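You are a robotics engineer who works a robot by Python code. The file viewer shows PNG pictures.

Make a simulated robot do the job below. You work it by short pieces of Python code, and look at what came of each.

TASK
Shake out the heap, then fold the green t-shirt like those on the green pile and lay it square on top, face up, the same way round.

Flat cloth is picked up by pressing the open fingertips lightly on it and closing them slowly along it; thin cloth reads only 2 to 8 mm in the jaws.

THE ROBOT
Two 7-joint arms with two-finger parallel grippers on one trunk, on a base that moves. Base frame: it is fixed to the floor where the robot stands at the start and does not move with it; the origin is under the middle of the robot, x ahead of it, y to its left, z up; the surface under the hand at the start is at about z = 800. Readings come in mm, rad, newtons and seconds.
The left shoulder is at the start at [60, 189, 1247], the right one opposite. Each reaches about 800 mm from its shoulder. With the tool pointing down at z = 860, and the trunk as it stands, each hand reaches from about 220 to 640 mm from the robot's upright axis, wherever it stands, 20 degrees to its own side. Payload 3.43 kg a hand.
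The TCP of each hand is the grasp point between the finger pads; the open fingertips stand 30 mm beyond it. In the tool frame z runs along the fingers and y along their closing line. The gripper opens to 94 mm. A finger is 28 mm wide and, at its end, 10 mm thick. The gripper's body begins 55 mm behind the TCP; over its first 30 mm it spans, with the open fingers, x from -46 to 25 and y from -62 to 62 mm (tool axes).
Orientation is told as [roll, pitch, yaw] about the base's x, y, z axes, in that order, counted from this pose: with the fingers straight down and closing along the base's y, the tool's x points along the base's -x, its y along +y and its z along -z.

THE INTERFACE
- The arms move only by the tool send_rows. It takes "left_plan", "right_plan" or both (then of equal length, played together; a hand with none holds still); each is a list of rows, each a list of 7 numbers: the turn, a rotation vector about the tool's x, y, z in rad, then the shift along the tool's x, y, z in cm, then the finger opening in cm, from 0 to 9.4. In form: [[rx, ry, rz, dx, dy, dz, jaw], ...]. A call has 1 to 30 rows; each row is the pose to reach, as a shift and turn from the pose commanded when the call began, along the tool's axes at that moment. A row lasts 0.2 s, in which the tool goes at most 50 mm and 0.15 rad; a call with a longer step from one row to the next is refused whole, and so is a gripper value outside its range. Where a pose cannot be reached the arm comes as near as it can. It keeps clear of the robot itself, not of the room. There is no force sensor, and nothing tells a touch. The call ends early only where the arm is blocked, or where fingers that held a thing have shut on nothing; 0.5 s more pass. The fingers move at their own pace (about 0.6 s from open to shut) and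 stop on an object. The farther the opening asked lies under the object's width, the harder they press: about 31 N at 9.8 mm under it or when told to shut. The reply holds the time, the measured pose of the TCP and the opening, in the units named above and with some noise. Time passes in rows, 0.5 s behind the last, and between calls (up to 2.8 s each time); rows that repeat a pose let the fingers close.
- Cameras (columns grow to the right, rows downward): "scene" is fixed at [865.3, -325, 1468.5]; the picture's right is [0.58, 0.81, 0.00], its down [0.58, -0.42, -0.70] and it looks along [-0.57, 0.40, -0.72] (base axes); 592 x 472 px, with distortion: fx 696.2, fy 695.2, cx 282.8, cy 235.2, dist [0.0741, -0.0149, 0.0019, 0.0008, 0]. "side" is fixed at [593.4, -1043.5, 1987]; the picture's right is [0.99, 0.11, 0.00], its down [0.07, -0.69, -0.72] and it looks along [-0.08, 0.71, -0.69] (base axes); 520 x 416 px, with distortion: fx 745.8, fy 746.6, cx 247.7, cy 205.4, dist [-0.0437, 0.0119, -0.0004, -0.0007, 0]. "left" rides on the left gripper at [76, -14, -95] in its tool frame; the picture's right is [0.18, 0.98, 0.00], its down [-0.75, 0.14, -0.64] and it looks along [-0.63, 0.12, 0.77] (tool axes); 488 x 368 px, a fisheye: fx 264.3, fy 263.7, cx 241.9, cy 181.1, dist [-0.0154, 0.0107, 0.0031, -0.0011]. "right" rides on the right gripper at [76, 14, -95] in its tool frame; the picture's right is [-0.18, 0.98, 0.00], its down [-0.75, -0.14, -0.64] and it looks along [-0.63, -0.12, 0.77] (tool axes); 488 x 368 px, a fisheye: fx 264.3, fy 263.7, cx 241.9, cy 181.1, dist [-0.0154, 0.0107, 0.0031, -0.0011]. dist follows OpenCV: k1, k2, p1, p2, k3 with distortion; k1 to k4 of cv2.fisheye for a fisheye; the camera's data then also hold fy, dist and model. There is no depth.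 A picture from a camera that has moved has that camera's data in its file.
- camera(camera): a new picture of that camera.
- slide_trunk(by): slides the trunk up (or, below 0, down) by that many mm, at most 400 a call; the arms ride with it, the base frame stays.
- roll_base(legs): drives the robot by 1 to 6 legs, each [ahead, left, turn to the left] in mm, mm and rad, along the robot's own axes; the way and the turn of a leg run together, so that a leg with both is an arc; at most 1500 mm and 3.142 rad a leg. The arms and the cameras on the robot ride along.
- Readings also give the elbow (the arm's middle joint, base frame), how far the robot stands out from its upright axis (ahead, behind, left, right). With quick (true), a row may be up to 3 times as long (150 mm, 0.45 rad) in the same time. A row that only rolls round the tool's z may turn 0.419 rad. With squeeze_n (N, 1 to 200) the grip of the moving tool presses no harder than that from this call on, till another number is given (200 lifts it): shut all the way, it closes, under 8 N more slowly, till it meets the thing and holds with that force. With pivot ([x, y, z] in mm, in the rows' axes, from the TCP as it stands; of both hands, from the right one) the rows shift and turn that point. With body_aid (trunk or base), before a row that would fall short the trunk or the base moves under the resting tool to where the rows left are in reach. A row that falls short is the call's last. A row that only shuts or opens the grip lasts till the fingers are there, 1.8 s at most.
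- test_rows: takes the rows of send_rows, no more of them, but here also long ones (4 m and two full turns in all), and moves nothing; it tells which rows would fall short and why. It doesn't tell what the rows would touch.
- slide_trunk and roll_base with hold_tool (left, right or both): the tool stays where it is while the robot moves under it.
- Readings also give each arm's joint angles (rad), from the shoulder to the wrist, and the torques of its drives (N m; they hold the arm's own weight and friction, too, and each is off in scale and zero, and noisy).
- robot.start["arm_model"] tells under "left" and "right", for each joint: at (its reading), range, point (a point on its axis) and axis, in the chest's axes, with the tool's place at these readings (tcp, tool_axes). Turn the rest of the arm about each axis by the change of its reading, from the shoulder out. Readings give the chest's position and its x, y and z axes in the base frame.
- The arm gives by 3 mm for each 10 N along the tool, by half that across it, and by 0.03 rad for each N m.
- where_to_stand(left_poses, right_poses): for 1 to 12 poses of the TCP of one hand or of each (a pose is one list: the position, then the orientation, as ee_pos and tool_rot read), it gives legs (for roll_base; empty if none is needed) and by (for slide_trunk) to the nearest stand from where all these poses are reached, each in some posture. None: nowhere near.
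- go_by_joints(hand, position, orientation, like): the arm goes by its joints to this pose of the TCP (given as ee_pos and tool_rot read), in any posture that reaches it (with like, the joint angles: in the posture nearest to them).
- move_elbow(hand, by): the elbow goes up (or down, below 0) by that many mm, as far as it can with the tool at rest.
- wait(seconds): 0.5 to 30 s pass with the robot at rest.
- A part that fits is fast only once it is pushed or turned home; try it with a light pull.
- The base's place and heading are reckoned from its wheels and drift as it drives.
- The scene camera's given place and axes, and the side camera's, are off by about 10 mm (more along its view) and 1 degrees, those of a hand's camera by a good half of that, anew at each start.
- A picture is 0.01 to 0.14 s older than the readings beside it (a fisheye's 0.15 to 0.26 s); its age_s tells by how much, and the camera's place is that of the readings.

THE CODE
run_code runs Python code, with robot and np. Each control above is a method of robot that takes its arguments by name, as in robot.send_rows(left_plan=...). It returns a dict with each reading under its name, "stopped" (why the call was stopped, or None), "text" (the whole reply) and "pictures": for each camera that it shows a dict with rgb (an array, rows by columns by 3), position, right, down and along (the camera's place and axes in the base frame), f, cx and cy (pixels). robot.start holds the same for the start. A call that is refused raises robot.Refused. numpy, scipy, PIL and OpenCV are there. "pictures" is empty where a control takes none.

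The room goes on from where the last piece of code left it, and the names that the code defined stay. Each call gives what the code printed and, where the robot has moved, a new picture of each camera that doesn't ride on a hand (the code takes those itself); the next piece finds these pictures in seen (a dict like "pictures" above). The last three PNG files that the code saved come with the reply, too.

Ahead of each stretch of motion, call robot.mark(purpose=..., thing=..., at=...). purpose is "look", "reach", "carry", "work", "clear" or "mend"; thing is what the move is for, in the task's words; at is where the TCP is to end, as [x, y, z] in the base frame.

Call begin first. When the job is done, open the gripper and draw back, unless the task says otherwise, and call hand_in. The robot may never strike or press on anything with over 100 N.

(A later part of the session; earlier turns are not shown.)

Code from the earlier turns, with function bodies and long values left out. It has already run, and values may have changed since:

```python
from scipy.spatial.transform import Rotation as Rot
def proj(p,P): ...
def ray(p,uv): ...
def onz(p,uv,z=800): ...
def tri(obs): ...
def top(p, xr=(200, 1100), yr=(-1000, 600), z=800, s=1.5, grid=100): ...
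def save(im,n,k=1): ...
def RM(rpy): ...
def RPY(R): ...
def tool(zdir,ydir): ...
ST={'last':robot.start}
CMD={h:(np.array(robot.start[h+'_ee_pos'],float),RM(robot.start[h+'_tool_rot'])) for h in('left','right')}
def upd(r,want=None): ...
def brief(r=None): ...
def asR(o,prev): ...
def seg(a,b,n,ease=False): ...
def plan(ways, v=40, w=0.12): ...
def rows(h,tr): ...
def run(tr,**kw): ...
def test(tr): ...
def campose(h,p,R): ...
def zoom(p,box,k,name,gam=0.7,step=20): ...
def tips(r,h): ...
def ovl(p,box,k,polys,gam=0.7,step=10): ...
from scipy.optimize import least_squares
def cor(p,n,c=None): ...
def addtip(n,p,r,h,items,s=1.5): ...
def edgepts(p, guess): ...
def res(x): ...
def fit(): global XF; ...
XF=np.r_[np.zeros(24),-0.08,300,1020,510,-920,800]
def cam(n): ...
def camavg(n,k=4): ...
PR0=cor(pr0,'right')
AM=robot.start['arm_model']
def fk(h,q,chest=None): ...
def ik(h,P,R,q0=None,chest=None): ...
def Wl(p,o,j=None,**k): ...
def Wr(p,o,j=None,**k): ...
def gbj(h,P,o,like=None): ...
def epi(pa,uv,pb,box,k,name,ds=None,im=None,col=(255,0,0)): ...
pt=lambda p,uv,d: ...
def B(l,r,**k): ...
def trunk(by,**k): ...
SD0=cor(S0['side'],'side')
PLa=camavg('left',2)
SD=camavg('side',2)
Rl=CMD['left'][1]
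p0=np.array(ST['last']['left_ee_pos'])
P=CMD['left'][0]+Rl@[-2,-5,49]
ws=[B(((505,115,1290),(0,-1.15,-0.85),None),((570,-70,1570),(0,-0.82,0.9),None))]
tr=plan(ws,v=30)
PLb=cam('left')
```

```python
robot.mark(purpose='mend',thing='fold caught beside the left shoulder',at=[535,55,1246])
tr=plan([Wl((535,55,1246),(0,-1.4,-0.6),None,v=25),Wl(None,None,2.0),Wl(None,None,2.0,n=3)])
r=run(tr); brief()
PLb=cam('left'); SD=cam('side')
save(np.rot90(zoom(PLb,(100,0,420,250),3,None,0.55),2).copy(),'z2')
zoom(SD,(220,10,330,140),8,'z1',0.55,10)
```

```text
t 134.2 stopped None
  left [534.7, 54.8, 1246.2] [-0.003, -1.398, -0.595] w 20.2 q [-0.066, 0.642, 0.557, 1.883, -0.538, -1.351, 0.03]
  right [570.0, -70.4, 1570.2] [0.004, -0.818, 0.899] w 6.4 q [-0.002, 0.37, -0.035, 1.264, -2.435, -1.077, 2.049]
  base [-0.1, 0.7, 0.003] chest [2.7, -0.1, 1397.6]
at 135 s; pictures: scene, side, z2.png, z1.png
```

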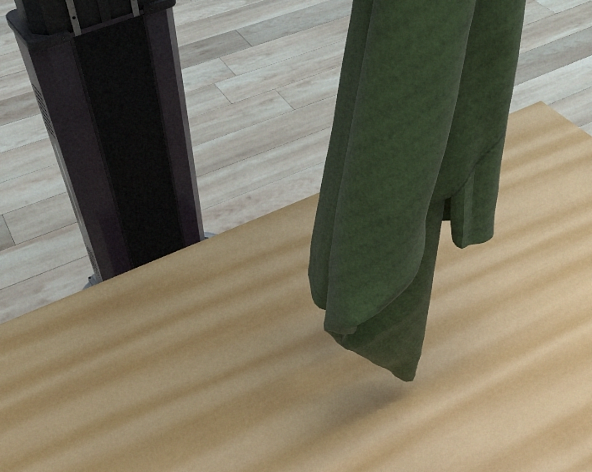

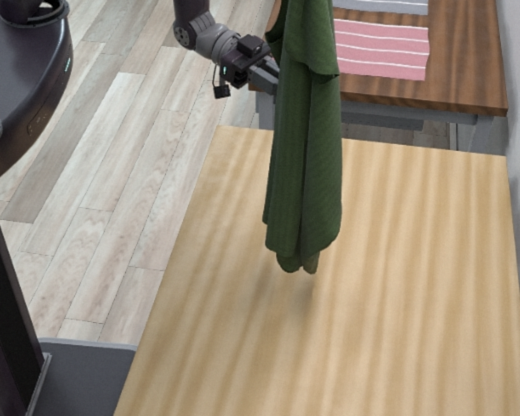

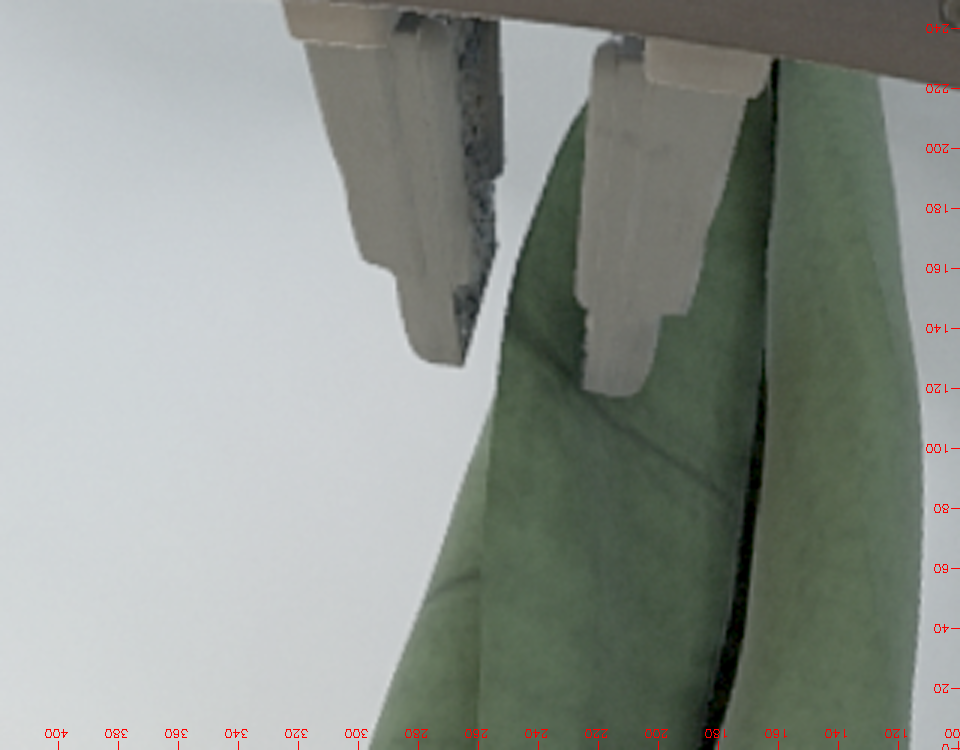

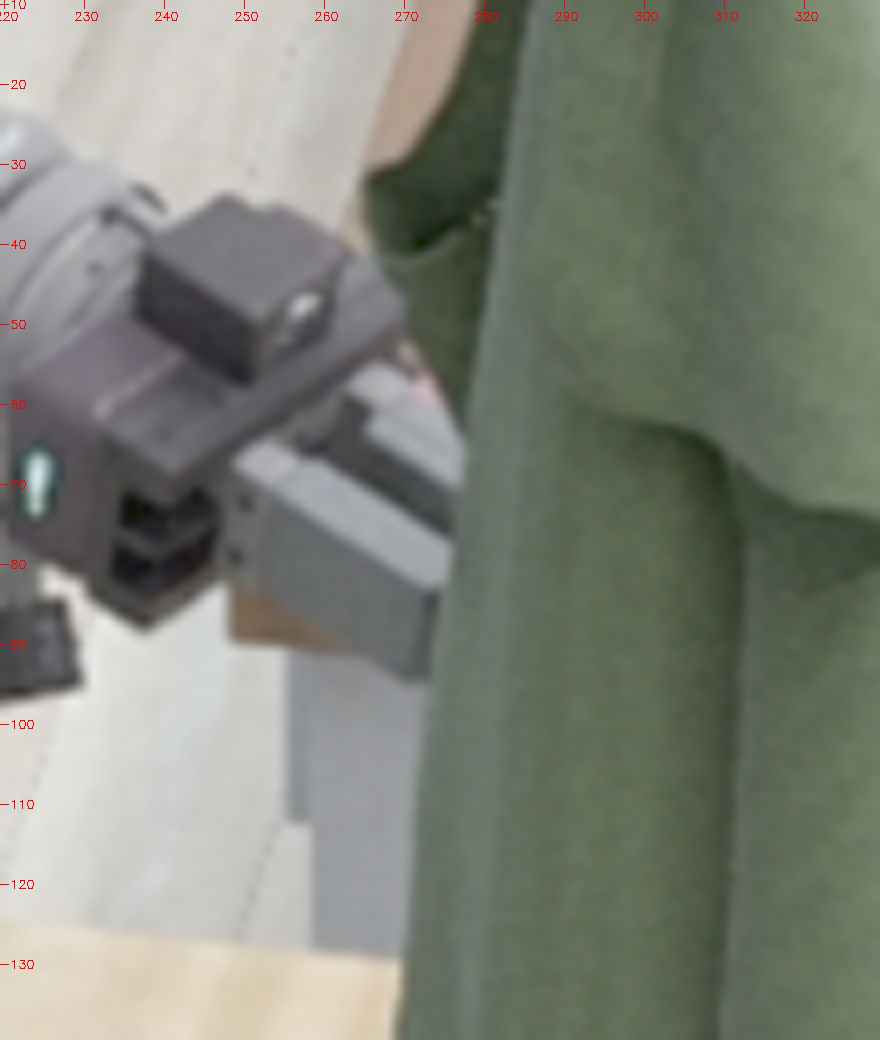

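```python
Rl=CMD['left'][1]
robot.mark(purpose='reach',thing='left shoulder of the green t-shirt',at=list(map(float,CMD['left'][0]+Rl@[0,-10,15])))
r=run(plan([Wl(CMD['left'][0]+Rl@[0,-10,15],None,2.6,v=8)])); brief()
PLb=cam('left')
save(np.rot90(zoom(PLb,(100,0,420,250),3,None,0.55),2).copy(),'z2')
```

```text
t 136.2 stopped None
  left [541.2, 37.8, 1243.1] [-0.011, -1.398, -0.587] w 27.2 q [-0.119, 0.661, 0.548, 1.854, -0.487, -1.33, 0.038]
  right [570.1, -70.4, 1570.2] [0.004, -0.818, 0.899] w 6.4 q [-0.002, 0.37, -0.035, 1.264, -2.435, -1.077, 2.049]
  base [-0.1, 0.7, 0.003] chest [2.8, -0.1, 1397.6]
at 137 s; pictures: scene, side, z2.png
```

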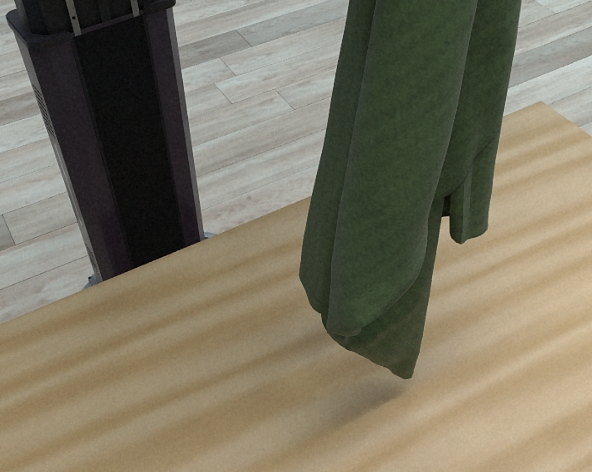

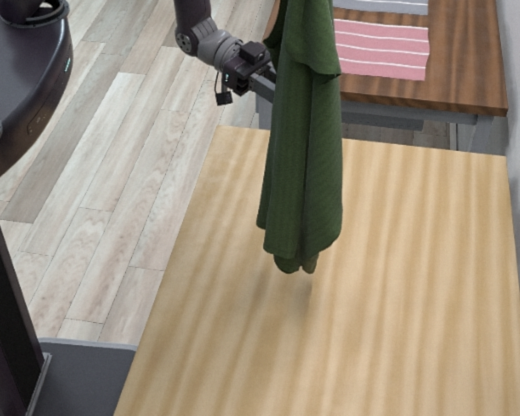

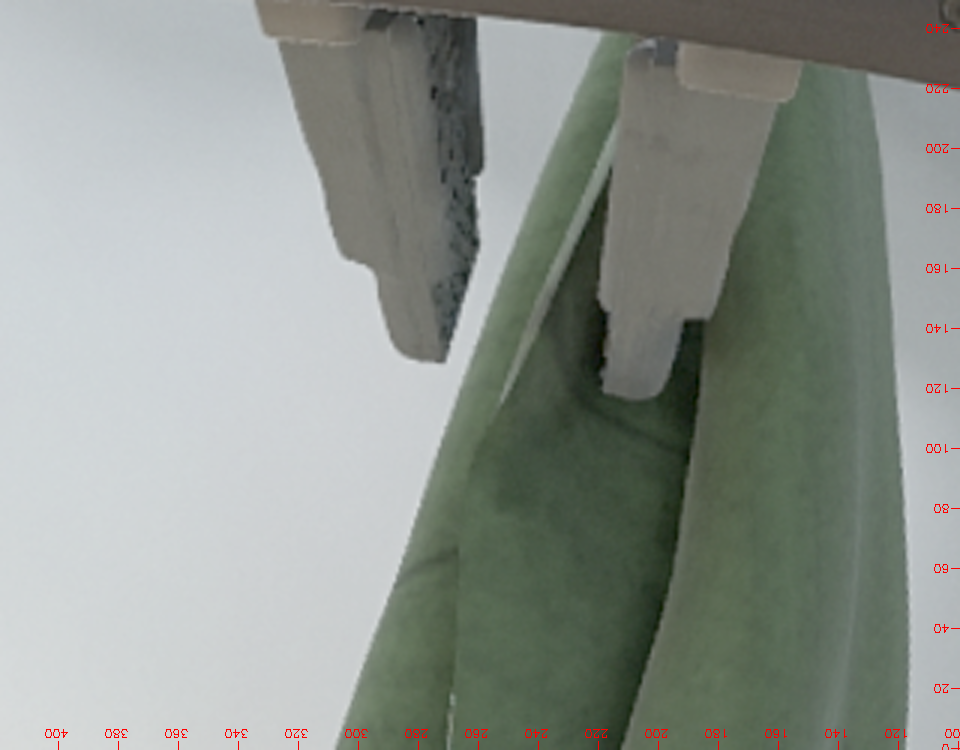

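```python
r=run(plan([Wl(None,None,0.0)])); print(r['left_width'])
if r['left_width']>3.5:
    ws=[B(((545,130,1340),(0,-1.0,-0.95),None),((563,-120,1555),(0,-0.75,1.1),None)),
        B(((550,177,1480),(0,-0.55,-1.45),None),((550,-177,1480),(0,-0.55,1.45),None))]
    tr=plan(ws,v=35)
    print([int(np.linalg.norm(a[0]+19*a[1][:,2]-b[0]-19*b[1][:,2])) for a,b in zip(tr['left'],tr['right'])])
    robot.mark(purpose='work',thing='spread the green t-shirt by its shoulders',at=[550,177,1480])
    r=run(tr); brief()
PL=cam('left'); PRr=cam('right')
save(np.vstack([np.rot90(zoom(PL,(0,0,488,260),2,None,0.55),2),np.rot90(zoom(PRr,(0,0,488,260),2,None,0.55),2)]).copy(),'z2')
```

```text
6.1
[317, 309, 305, 305, 309, 300, 296, 298, 305, 317, 334]
t 141.4 stopped None
  left [550.1, 176.5, 1479.5] [-0.002, -0.553, -1.451] w 6.0 q [0.197, 0.707, -0.199, 1.136, -2.59, -1.548, 1.466]
  right [550.8, -177.1, 1479.7] [0.002, -0.551, 1.45] w 6.4 q [0.197, 0.63, -0.035, 1.038, -2.592, -1.557, 1.47]
  base [-0.1, 0.7, 0.003] chest [3.5, 0.1, 1397.6]
at 142 s; pictures: scene, side, z2.png
```

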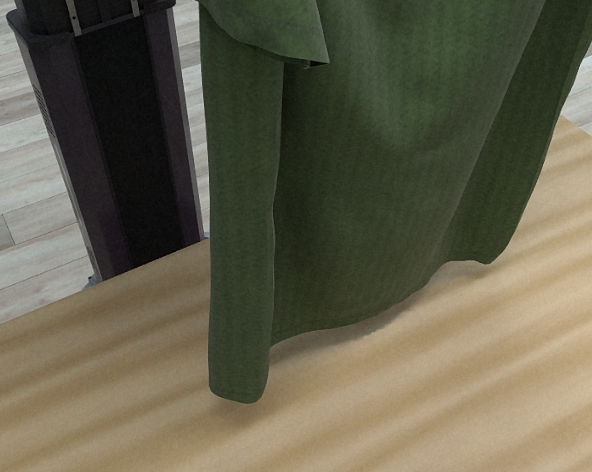

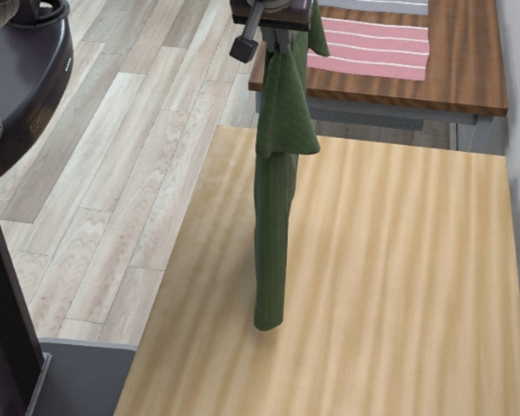

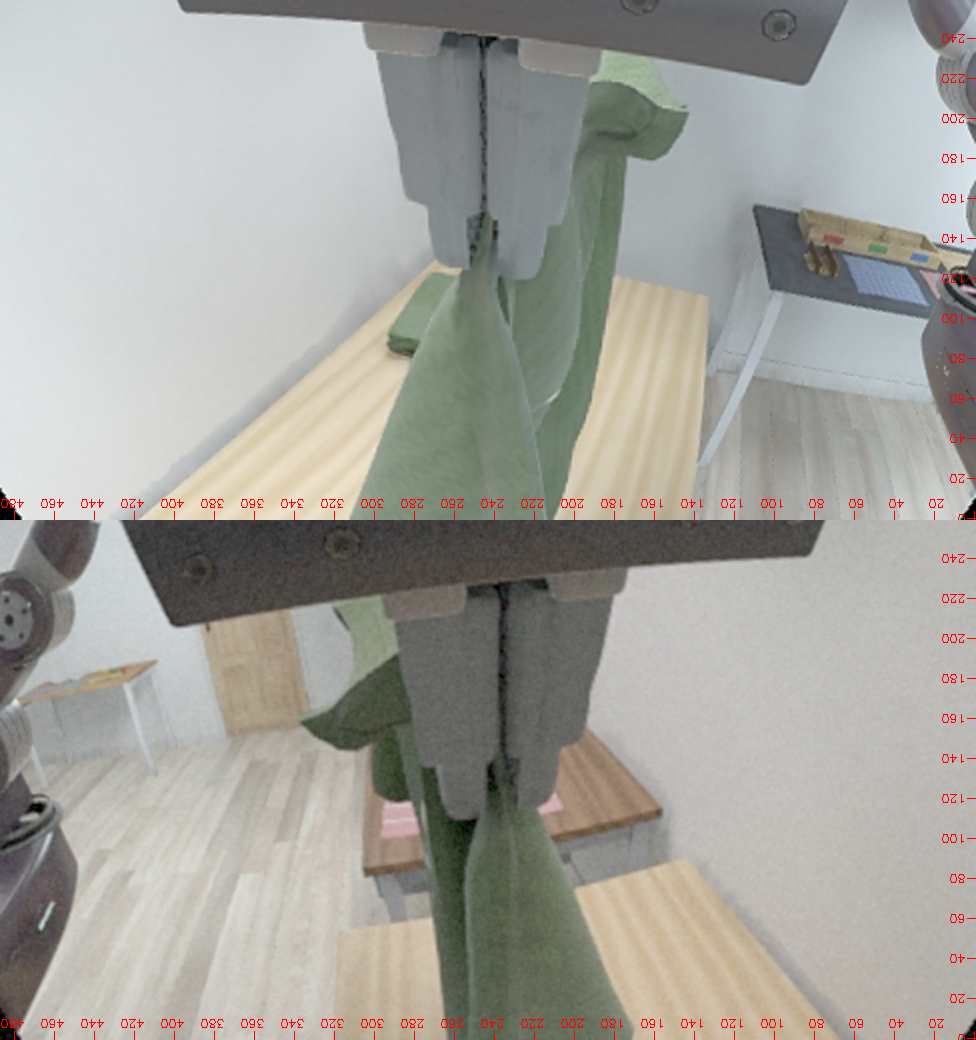

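```python
SC=camavg('scene',2); SD=camavg('side',2)
print('hem R',tri([(SC,(237,402)),(SD,(268,330))]))
for z in (820,840,860): print(z,onz(SC,[(490,264),(445,262),(370,318),(272,345)],z).round())
print('foot',tri([(SC,(207,232)),(SD,(50,354))]))
for y in (-100,0,100):
    for uv in((85,110),(10,245),(5,250),(43,360)):
        v=ray(SD0,uv)[0]; print(y,uv,(SD0['position']+v*(y-SD0['position'][1])/v[1]).round(),end=' | ')
    print()
for uv in((30,45),(172,8),(110,25)):
    print(uv,[onz(SC,uv,z).round() for z in(800,850,900)])
save(top(SD0,xr=(-200,500),yr=(-400,500),z=230,s=1.2),'z1')
save(np.rot90(zoom(PR0,(0,0,488,120),2,None,0.6),2).copy(),'z2')
```

```text
hem R (array([ 539.8, -166.5,  829.3]), [0.0, 0.0])
820 [[552. 185. 820.]
 [519. 143. 820.]
 [532.  16. 820.]
 [498. -96. 820.]]
840 [[ 562.  169.  840.]
 [ 530.  128.  840.]
 [ 542.    5.  840.]
 [ 510. -103.  840.]]
860 [[ 571.  153.  860.]
 [ 540.  114.  860.]
 [ 552.   -6.  860.]
 [ 521. -110.  860.]]
foot (array([-79.2, 102.4, 332.7]), [29.3, 29.3])
-100 (85, 110) [ 235. -100. 1277.] | -100 (10, 245) [  32. -100.  943.] | -100 (5, 250) [  18. -100.  928.] | -100 (43, 360) [  20. -100.  560.] | 
0 (85, 110) [ 196.    0. 1202.] | 0 (10, 245) [-29.   0. 832.] | 0 (5, 250) [-44.   0. 815.] | 0 (43, 360) [-42.   0. 408.] | 
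100 (85, 110) [ 157.  100. 1127.] | 100 (10, 245) [-90. 100. 721.] | 100 (5, 250) [-106.  100.  703.] | 100 (43, 360) [-105.  100.  256.] | 
(30, 45) [array([-261.,  -83.,  800.]), array([-176., -102.,  850.]), array([ -92., -120.,  900.])]
(172, 8) [array([-232.,  177.,  800.]), array([-150.,  139.,  850.]), array([-67., 101., 900.])]
(110, 25) [array([-243.,   57.,  800.]), array([-160.,   28.,  850.]), array([-77.,  -1., 900.])]
at 145 s; pictures: z1.png, z2.png
```

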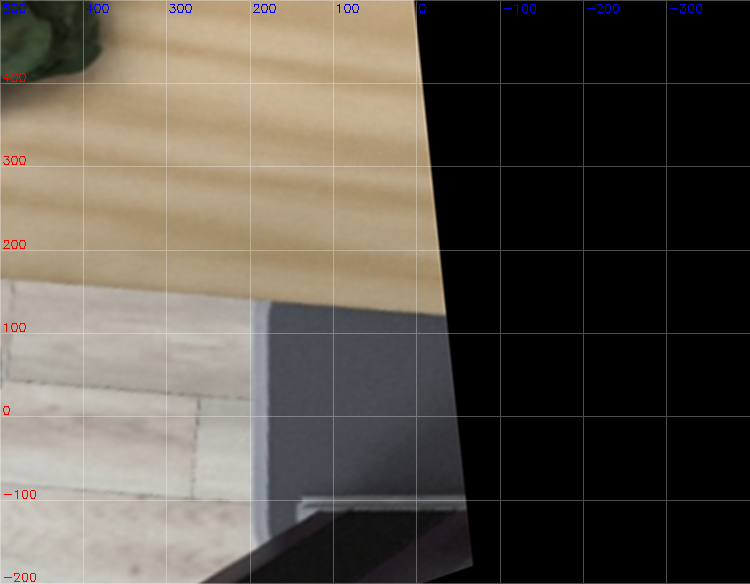

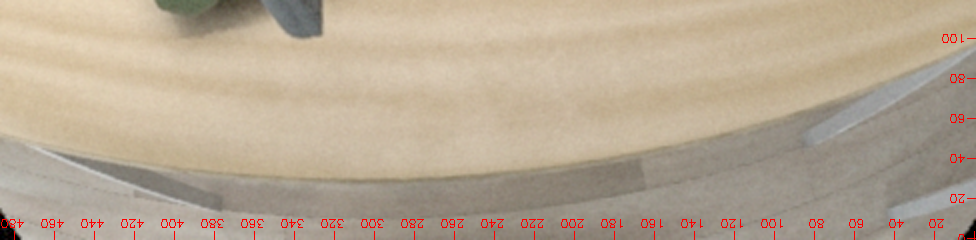

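```python
TH=XF[24]; EX=np.array([np.cos(TH),np.sin(TH),0]); EY=np.array([-np.sin(TH),np.cos(TH),0]); EZ=np.array([0,0,1.])
def T(u,v,z): return u*EX+v*EY+z*EZ
def UV(P): P=np.asarray(P); return np.stack([P@EX,P@EY,P[...,2]],-1)
def Rz(a): return Rot.from_rotvec([0,0,a]).as_matrix()
print('legs',UV(onz(PR0,[(378,17),(83,48)],0)).round())
def fkb(h,q,base):
    m=AM[h]; R=np.eye(3); t=np.zeros(3); pts=[]
    for i in range(7):
        a=np.array(m['axis'][i]); a/=np.linalg.norm(a); c=np.array(m['point'][i]); pts.append(R@c+t)
        Ri=Rot.from_rotvec(a*(q[i]-m['at'][i])).as_matrix(); t=t+R@(c-Ri@c); R=R@Ri
    A=Rz(base[2]); ch=np.array([base[0],base[1],base[3]])+A@[2,0,0]
    return ch+A@(R@m['tcp']+t),A@R@np.array(m['tool_axes']).T,ch+np.array(pts)@A.T
def ikb(h,P,R,q0,base):
    q0=np.array(q0,float); lo,hi=np.array(AM[h]['range']).T
    def f(q):
        p,M,_=fkb(h,q,base); return np.r_[(p-P)/10,Rot.from_matrix(M.T@R).as_rotvec()*30,(q-q0)*0.1]
    s=least_squares(f,np.clip(q0,lo+.031,hi-.031),bounds=(lo+.03,hi-.03),xtol=1e-4,ftol=1e-4); p,M,pts=fkb(h,s.x,base)
    return s.x.round(2),round(float(np.linalg.norm(p-P)),1),round(float(np.linalg.norm(s.fun[3:6])/30),3),int(np.linalg.norm(pts[5]-pts[1]))
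def BT(u,v,th,z): p=T(u,v,0); return (p[0],p[1],th+TH,z)
def ori(tu,tv,yaw):
    # fingers lean by tu toward +u and tv toward +v; yaw (table frame) of the hand
    z=np.tan(tu)*EX+np.tan(tv)*EY-EZ; z/=np.linalg.norm(z)
    a=np.cross(-EZ,z); s=np.linalg.norm(a); Q=Rot.from_rotvec(a/s*np.arcsin(s)).as_matrix() if s>1e-9 else np.eye(3)
    return Q@RM((0,0,yaw+TH))
UC=590; HS=168
def pair(v,z,ol,orr):
    Rl_=ori(*ol,0); Rr_=ori(*orr,np.pi)
    return (T(UC-HS,v,z)-19*Rl_[:,2],Rl_),(T(UC+HS,v,z)-19*Rr_[:,2],Rr_)
th=np.radians(70)
ql=ST['last']['left_joint angles']; qr=ST['last']['right_joint angles']
for dv,z,ol,orr in((390,1480,(0.55,0.1),(-0.1,0.55)),(280,1280,(0.55,0.1),(-0.1,0.45)),(260,1060,(0.45,0.1),(0,0.35)),(230,815,(0.3,0.1),(0.1,0.3))):
    for zc in ((1397,) if z>1200 else (1397,1247,1150)):
        l,r_=pair(dv,z,ol,orr); b=BT(200,0,th,zc)
        a=ikb('left',*l,ql,b); c=ikb('right',*r_,qr,b); print(dv,z,zc,a,c)
    ql=a[0]; qr=c[0]
```

```text
legs [[ 353.  480.    0.]
 [ 340. -905.    0.]]
390 1480 1397 (array([-0.46,  0.25, -0.13,  1.71, -2.75, -0.88,  2.19]), 0.0, 0.0, 453) (array([ 0.58,  0.57, -0.  ,  1.04, -2.63, -1.29,  0.55]), 0.0, 0.0, 544)
280 1280 1397 (array([-0.73, -0.13,  0.78,  1.83, -2.25, -0.22,  1.82]), 0.0, 0.0, 305) (array([ 0.76,  0.4 ,  0.38,  1.51, -2.53, -0.83,  0.05]), 0.0, 0.0, 433)
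260 1060 1397 (array([-0.82,  0.1 ,  1.63,  1.01, -1.08, -0.1 ,  0.7 ]), 0.1, 0.0, 334) (array([ 0.73,  0.7 ,  0.76,  1.26, -2.25, -0.4 , -0.34]), 0.0, 0.0, 426)
260 1060 1247 (array([-0.82, -0.02,  0.91,  1.74, -2.2 , -0.11,  1.83]), 0.0, 0.0, 305) (array([ 0.73,  0.43,  0.48,  1.57, -2.55, -0.58,  0.  ]), 0.0, 0.0, 408)
260 1060 1150 (array([-0.82,  0.03,  0.38,  2.  , -2.83, -0.29,  2.47]), 0.0, 0.0, 324) (array([ 0.73,  0.3 ,  0.35,  1.57, -2.71, -0.8 ,  0.2 ]), 0.0, 0.0, 424)
230 815 1397 (array([-0.95,  1.37,  1.14,  0.37, -2.83,  0.05,  2.56]), 0.5, 0.003, 491) (array([ 0.75,  1.54,  0.82,  0.41, -2.18, -0.27, -0.45]), 0.0, 0.0, 529)
230 815 1247 (array([-0.95,  0.6 ,  1.41,  0.85, -2.83,  0.04,  2.56]), 0.1, 0.0, 392) (array([ 0.75,  0.79,  1.18,  0.78, -2.2 , -0.27, -0.43]), 0.0, 0.0, 438)
230 815 1150 (array([-0.95,  0.37,  1.11,  1.39, -2.83,  0.04,  2.56]), 0.0, 0.0, 347) (array([ 0.75,  0.5 ,  1.04,  1.18, -2.3 , -0.3 , -0.33]), 0.0, 0.0, 398)
at 145 s; pictures: none, as the robot has not moved
```

```python
HS=170; th=np.radians(80); UB=165
ql=ST['last']['left_joint angles']; qr=ST['last']['right_joint angles']
LAY=((400,1490,(0.55,0.0),(-0.05,0.65),1397),(310,1300,(0.5,-0.05),(-0.1,0.5),1397),(290,1120,(0.45,-0.1),(-0.1,0.4),1397),(290,1120,(0.45,-0.1),(-0.1,0.4),1247),(260,900,(0.4,-0.1),(-0.05,0.35),1247),(240,815,(0.35,-0.15),(0,0.35),1247))
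for dv,z,ol,orr,zc in LAY:
    l,r_=pair(dv,z,ol,orr); b=BT(UB,0,th,zc)
    a=ikb('left',*l,ql,b); c=ikb('right',*r_,qr,b); print(dv,z,zc,a,c); ql=a[0]; qr=c[0]
def torobot(pose,b):
    # the pose that, before the base moves to b, puts the tool at pose afterwards
    n=ST['last']['robot x, y, heading']; Q=Rz(n[2]-b[2])
    return (np.array([n[0],n[1],0])+Q@(pose[0]-[b[0],b[1],0]),Q@pose[1])
b=BT(UB,50,th,1397); l,r_=pair(450,1490,*LAY[0][2:4]); l=torobot(l,b); r_=torobot(r_,b); print(l[0],r_[0])
trS=plan([B((*l,None),(*r_,None))],v=30,w=0.08); test(trS)
print([int(np.linalg.norm(a[0]+19*a[1][:,2]-b[0]-19*b[1][:,2])) for a,b in zip(trS['left'],trS['right'])])
```

```text
400 1490 1397 (array([-0.62,  0.53, -0.19,  1.32, -2.72, -1.1 ,  2.24]), 0.0, 0.0, 522) (array([ 0.87,  0.56,  0.01,  1.05, -2.54, -1.26,  0.42]), 0.0, 0.0, 543)
310 1300 1397 (array([-0.78,  0.41,  0.14,  1.79, -2.45, -0.51,  1.96]), 0.0, 0.0, 407) (array([ 1.  ,  0.5 ,  0.3 ,  1.39, -2.51, -0.94,  0.02]), 0.0, 0.0, 464)
290 1120 1397 (array([-0.82,  0.57,  0.69,  1.42, -1.93, -0.34,  1.43]), 0.0, 0.0, 405) (array([ 1.  ,  0.78,  0.46,  1.3 , -2.44, -0.65, -0.18]), 0.0, 0.0, 460)
290 1120 1247 (array([-0.82,  0.32,  0.43,  1.61, -2.48, -0.53,  2.03]), 0.0, 0.0, 405) (array([ 1.  ,  0.52,  0.33,  1.39, -2.62, -0.91,  0.07]), 0.0, 0.0, 461)
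260 900 1247 (array([-0.9 ,  0.59,  1.05,  1.06, -2.01, -0.3 ,  1.57]), 0.0, 0.0, 416) (array([ 1.03,  0.87,  0.59,  1.21, -2.4 , -0.52, -0.3 ]), 0.0, 0.0, 458)
240 815 1247 (array([-0.93,  0.91,  0.99,  0.87, -1.98, -0.31,  1.57]), 0.0, 0.0, 456) (array([ 1.07,  1.05,  0.7 ,  1.  , -2.23, -0.42, -0.52]), 0.0, 0.0, 476)
[ 436.89257114 -169.87631552 1506.19796592] [ 487.51575498 -517.08076573 1505.11360415]
13 rows: every row is in reach
[334, 334, 334, 335, 335, 335, 336, 336, 337, 337, 338, 339, 340]
at 145 s; pictures: scene, side
```

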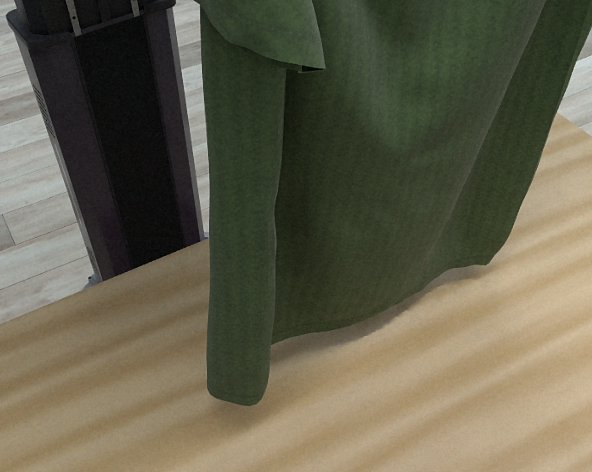

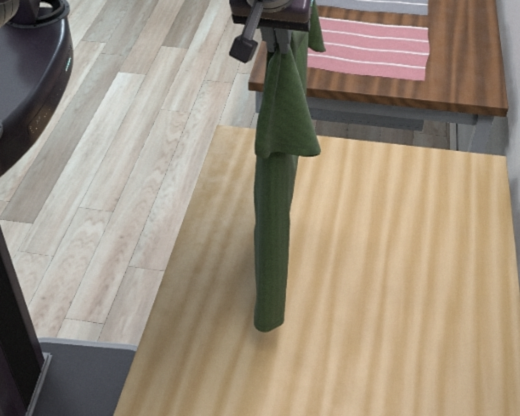

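```python
def base_to(x,y,th,**k):
    n=ST['last']['robot x, y, heading']; d=(Rz(-n[2])@[x-n[0],y-n[1],0])[:2]; f=th-n[2]
    if abs(f)>1e-4:
        Vm=np.array([[np.sin(f)/f,-(1-np.cos(f))/f],[(1-np.cos(f))/f,np.sin(f)/f]]); d=np.linalg.solve(Vm,d)
    r=robot.roll_base(legs=[[float(d[0]),float(d[1]),float(f)]],**k); m=r['robot x, y, heading']; Q=Rz(m[2]-n[2])
    want={h:(CMD[h] if k.get('hold_tool') in(h,'both') else (np.array([m[0],m[1],0])+Q@(CMD[h][0]-[n[0],n[1],0]),Q@CMD[h][1])) for h in CMD}
    upd(r,want)
    if r['stopped']: print('!!',r['text'][:500])
    return r
robot.mark(purpose='carry',thing='green t-shirt, to lay it out face down',at=list(map(float,T(UC+HS,450,1505))))
r=run(trS)
r=base_to(*b[:3]); brief(); print(b, UV(CMD['left'][0]),UV(CMD['right'][0]))
```

```text
t 152.6 stopped None
  left [430.8, 423.8, 1505.9] [0.0, -0.551, -0.04] w 5.6 q [-0.616, 0.496, -0.145, 1.323, -2.712, -1.093, 2.234]
  right [780.7, 400.5, 1504.9] [-0.653, -0.04, 3.121] w 6.5 q [0.866, 0.545, 0.026, 1.054, -2.532, -1.251, 0.41]
  base [178.8, 37.1, 1.357] chest [173.8, 35.3, 1397.4]
(np.float64(168.6196068912343), np.float64(35.950357047540095), np.float64(1.3120876164779525), 1397) [ 393.64308613  458.5195751  1505.9       ] [ 744.26317916  464.72041073 1504.9       ]
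at 153 s; pictures: scene, side
```

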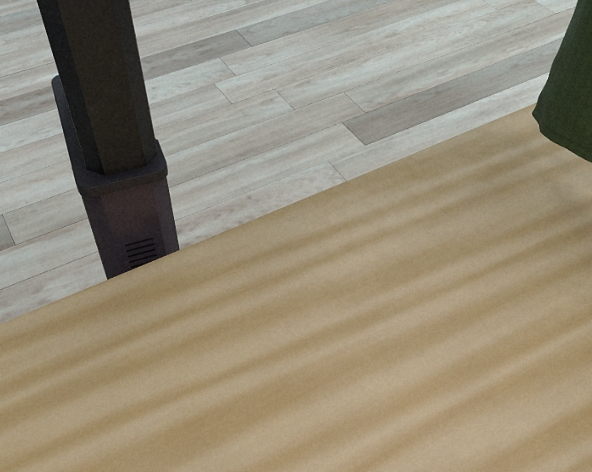

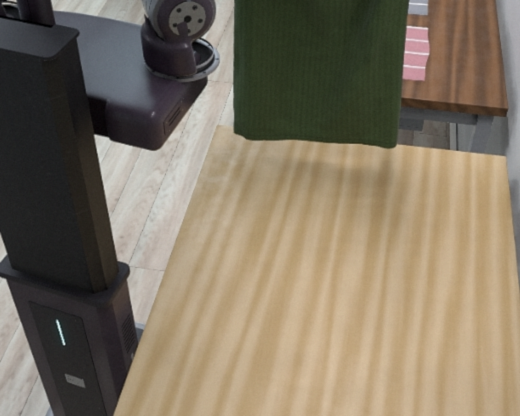

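```python
SC=camavg('scene',2); SD=camavg('side',2)
print('hem',UV(tri([(SC,(540,132)),(SD,(240,136))])[0]).round(), UV(onz(SD,[(234,130),(397,147)],850)).round())
print('collar of column',[ (UV(tri(o)[0]).round(),tri(o)[1]) for o in ([(SC,(166,168)),(SD,(129,268))],[(SC,(88,188)),(SD,(103,305))],[(SC,(143,247)),(SD,(127,362))])])
zoom(SD,(0,230,170,416),5,'z1',0.5); zoom(SC,(40,60,200,300),4,'z2',0.5)
```

```text
hem [383. 454. 828.] [[368. 453. 850.]
 [769. 458. 850.]]
collar of column [(array([264., -66., 895.]), [4.1, 4.1]), (array([ 240., -158.,  885.]), [3.9, 3.9]), (array([ 246., -130.,  719.]), [38.7, 38.7])]
at 156 s; pictures: z1.png, z2.png
```

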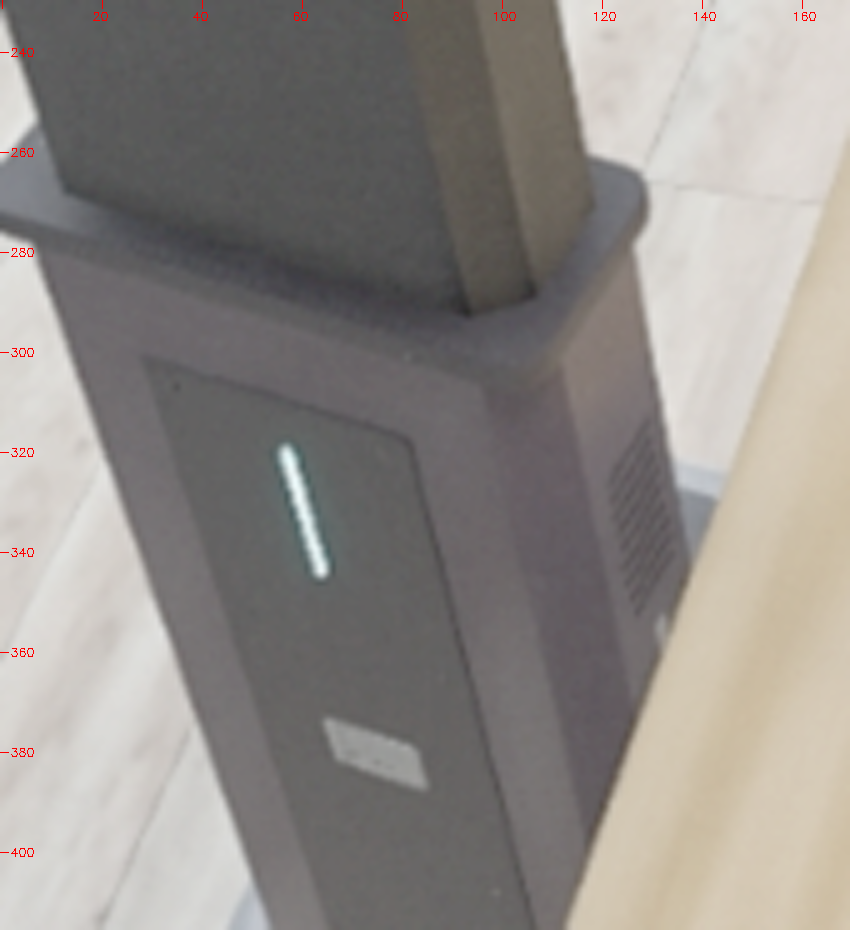

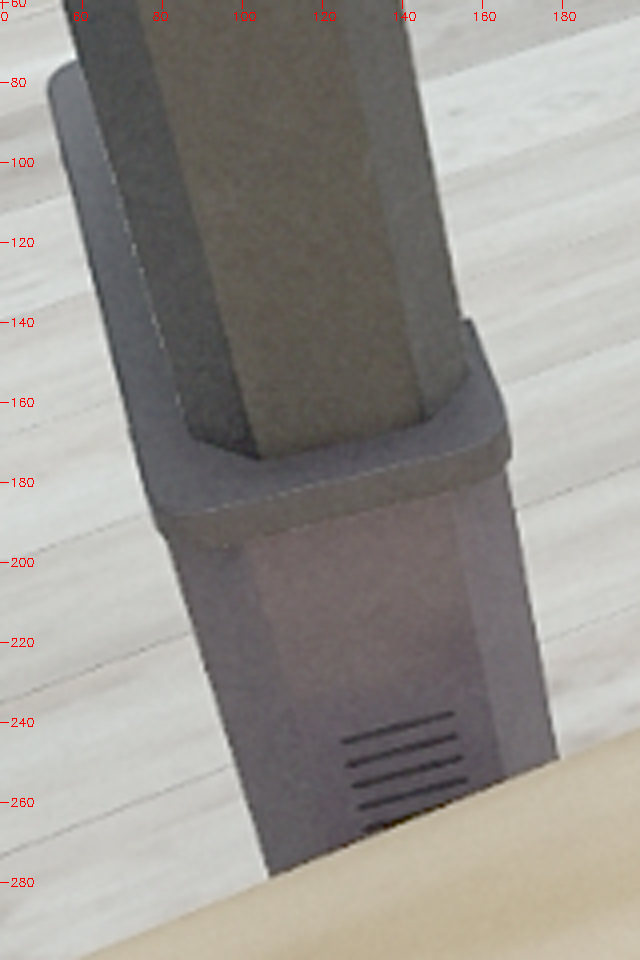

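```python
UC=580
def PW(v,z,ol,orr,j=None,**k):
    l,r_=pair(v,z,ol,orr); return B((*l,j),(*r_,j),**k)
tr=plan([PW(445,1445,(0.55,0),(-0.05,0.62)),PW(400,1385,(0.53,0),(-0.08,0.57)),PW(355,1305,(0.5,-0.05),(-0.1,0.5))],v=25); t=test(tr)
if 'every row' in t['text']:
    robot.mark(purpose='work',thing='lay the green t-shirt out face down',at=list(map(float,T(UC+HS,-250,830))))
    r=run(tr)
    n=UV(np.array([*ST['last']['robot x, y, heading'][:2],0])); print(n)
    r=base_to(*BT(n[0]-3,n[1]-170,ST['last']['robot x, y, heading'][2]-TH,0)[:3]); brief(); print(UV(CMD['left'][0]),UV(CMD['right'][0]))
```

```text
10 rows: every row is in reach
[175.05609728  51.90185745   0.        ]
t 161.5 stopped None
  left [412.1, 155.3, 1320.4] [-0.054, -0.495, -0.061] w 2.5 q [-0.801, 0.384, 0.147, 1.806, -2.447, -0.522, 1.946]
  right [760.2, 116.7, 1320.8] [-0.494, -0.087, 3.082] w 6.5 q [1.054, 0.422, 0.318, 1.471, -2.508, -0.923, -0.002]
  base [156.4, -139.9, 1.363] chest [157.9, -131.9, 1397.6]
[ 397.58381442  189.39802141 1320.4       ] [ 747.69664984  180.20169205 1320.8       ]
at 162 s; pictures: scene, side
```

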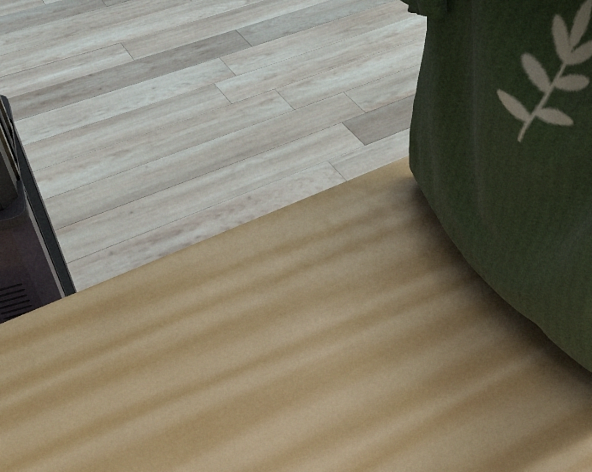

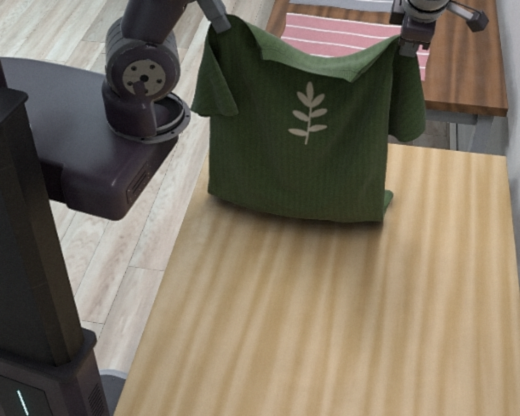

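```python
PL=cam('left'); PRr=cam('right'); SD=camavg('side',2)
save(np.vstack([np.rot90(zoom(PL,(0,0,488,260),2,None,0.55),2),np.rot90(zoom(PRr,(0,0,488,260),2,None,0.55),2)]).copy(),'z2')
zoom(SD,(170,0,450,240),4,'z1',0.5)
print(UV(onz(SD,[(209,193),(382,222),(393,195)],805)).round())
```

```text
[[346. 264. 805.]
 [750. 240. 805.]
 [770. 334. 805.]]
at 165 s; pictures: z2.png, z1.png
```

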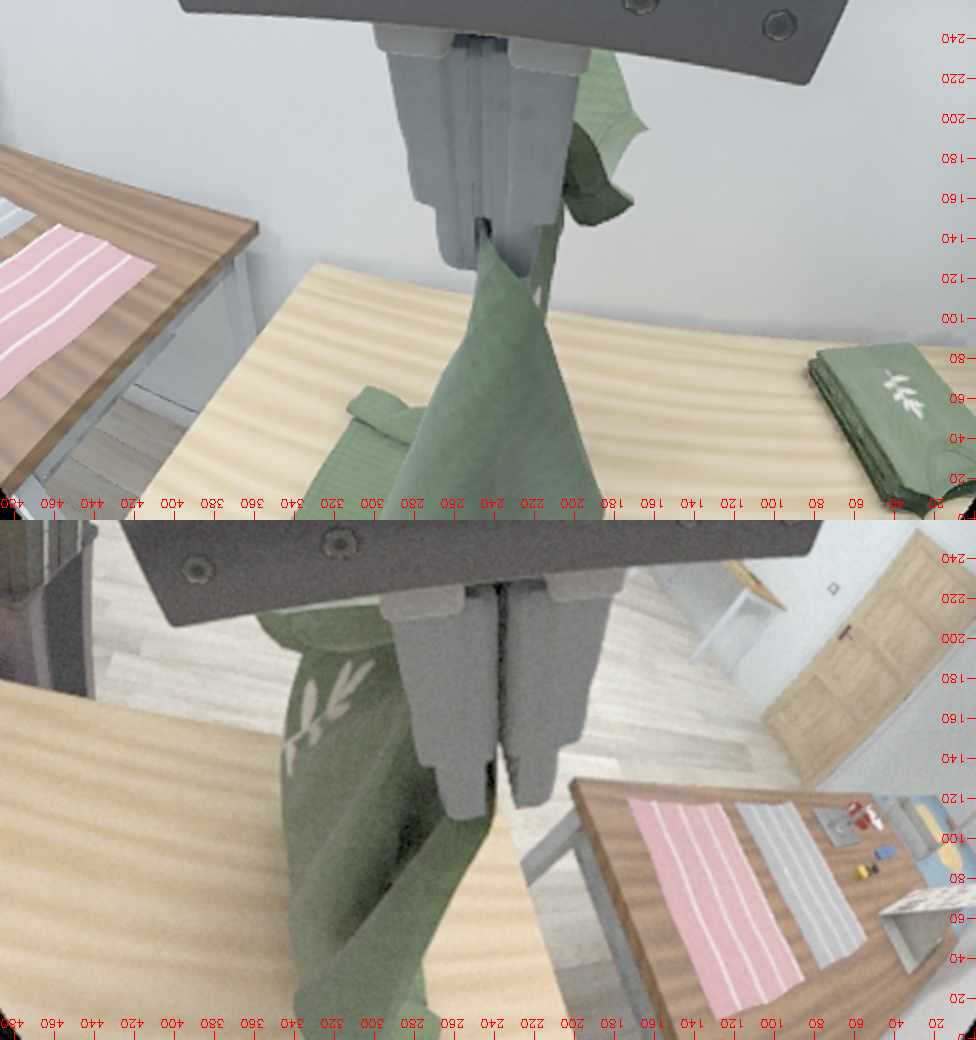

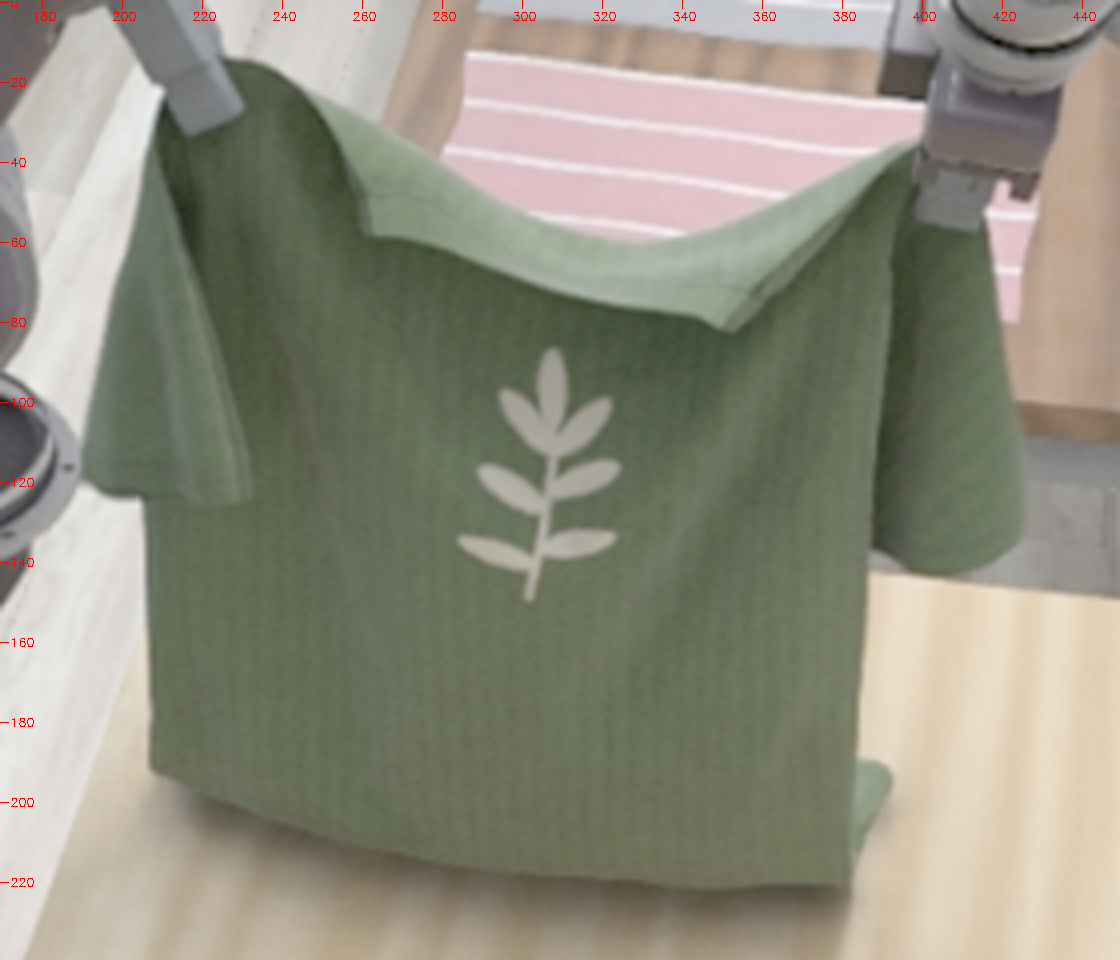

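```python
HS=168
def bpos():
    n=ST['last']['robot x, y, heading']; return (*UV(np.array([n[0],n[1],0]))[:2],n[2]-TH)
def base_by(du,dv,**k):
    u,v,t=bpos(); return base_to(*BT(u+du,v+dv,t,0)[:3],**k)
def huv(): print('L',UV(CMD['left'][0]+19*CMD['left'][1][:,2]).round(),'R',UV(CMD['right'][0]+19*CMD['right'][1][:,2]).round(),'base',np.round(bpos(),2),'w',ST['last']['left_width'],ST['last']['right_width'])
print(UV(onz(PL,[(303,66),(314,55),(335,2)],803)).round())
tr=plan([PW(140,1185,(0.4,-0.2),(0.0,0.45))],v=22); t=test(tr)
if 'every row' in t['text']:
    r=run(tr); huv()
    r=base_by(0,-140); huv()
    r=trunk(-150); huv()
    r=base_by(0,-140); huv(); brief()
```

```text
[[758. 347. 803.]
 [708. 361. 803.]
 [536. 348. 803.]]
6 rows: every row is in reach
L [ 412.  140. 1185.] R [ 748.  140. 1185.] base [ 167.62 -126.35    1.45] w 2.5 6.5
L [ 411.   -3. 1185.] R [ 747.   -5. 1185.] base [ 165.52 -268.03    1.44] w 2.5 6.5
L [ 411.   -3. 1035.] R [ 747.   -5. 1035.] base [ 165.5  -267.83    1.44] w 2.5 6.5
L [ 412. -143. 1035.] R [ 749. -151. 1037.] base [ 167.08 -409.      1.45] w 2.5 6.4
t 177.5 stopped None
  left [392.8, -180.0, 1053.2] [-0.195, -0.396, -0.05] w 2.5 q [-0.874, 0.588, 0.297, 1.721, -2.203, -0.466, 1.73]
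  right [733.4, -222.2, 1053.8] [-0.45, 0.0, 3.056] w 6.4 q [1.131, 0.478, 0.529, 1.545, -2.325, -0.604, -0.375]
  base [132.1, -421.6, 1.361] chest [134.0, -421.5, 1248.3]
at 178 s; pictures: scene, side
```

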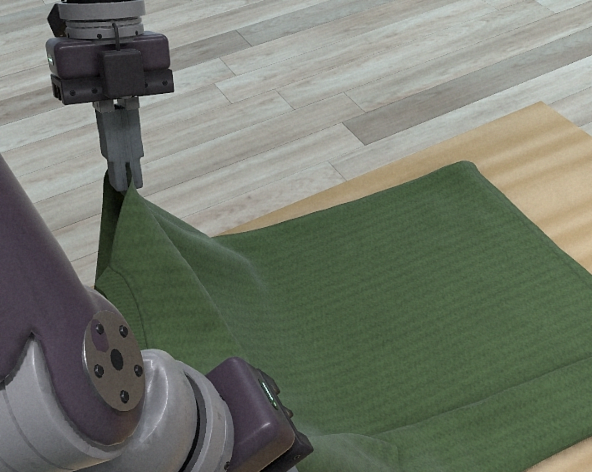

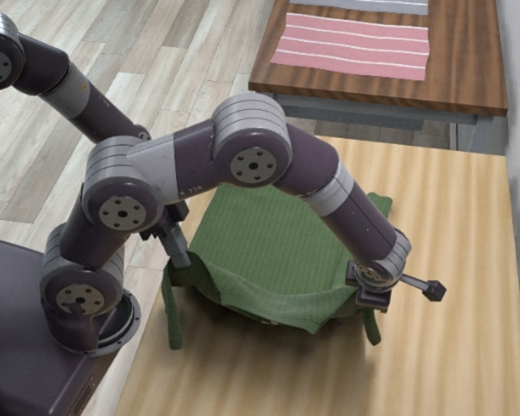

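```python
PL=cam('left'); PRr=cam('right'); SD=camavg('side',2); SC=cam('scene')
save(np.vstack([np.rot90(zoom(PL,(0,0,488,260),2,None,0.55),2),np.rot90(zoom(PRr,(0,0,488,260),2,None,0.55),2)]).copy(),'z2')
zoom(SD,(140,170,420,380),4,'z1',0.5)
for z in (820,850,880): print(z,UV(onz(SD,[(176,349),(375,344),(313,334)],z)).round())
print(UV(onz(SC,(468,162),803)).round())
a=CMD['left'][0]+30*CMD['left'][1][:,2]; print(proj(SC,a),proj(SD,a))
```

```text
820 [[ 387. -189.  820.]
 [ 756. -109.  820.]
 [ 638. -107.  820.]]
850 [[ 395. -210.  850.]
 [ 755. -132.  850.]
 [ 639. -130.  850.]]
880 [[ 403. -230.  880.]
 [ 753. -155.  880.]
 [ 640. -152.  880.]]
[364. 344. 803.]
[132.62585419 190.60842376] [189.71724398 260.96716702]
at 182 s; pictures: z2.png, z1.png
```

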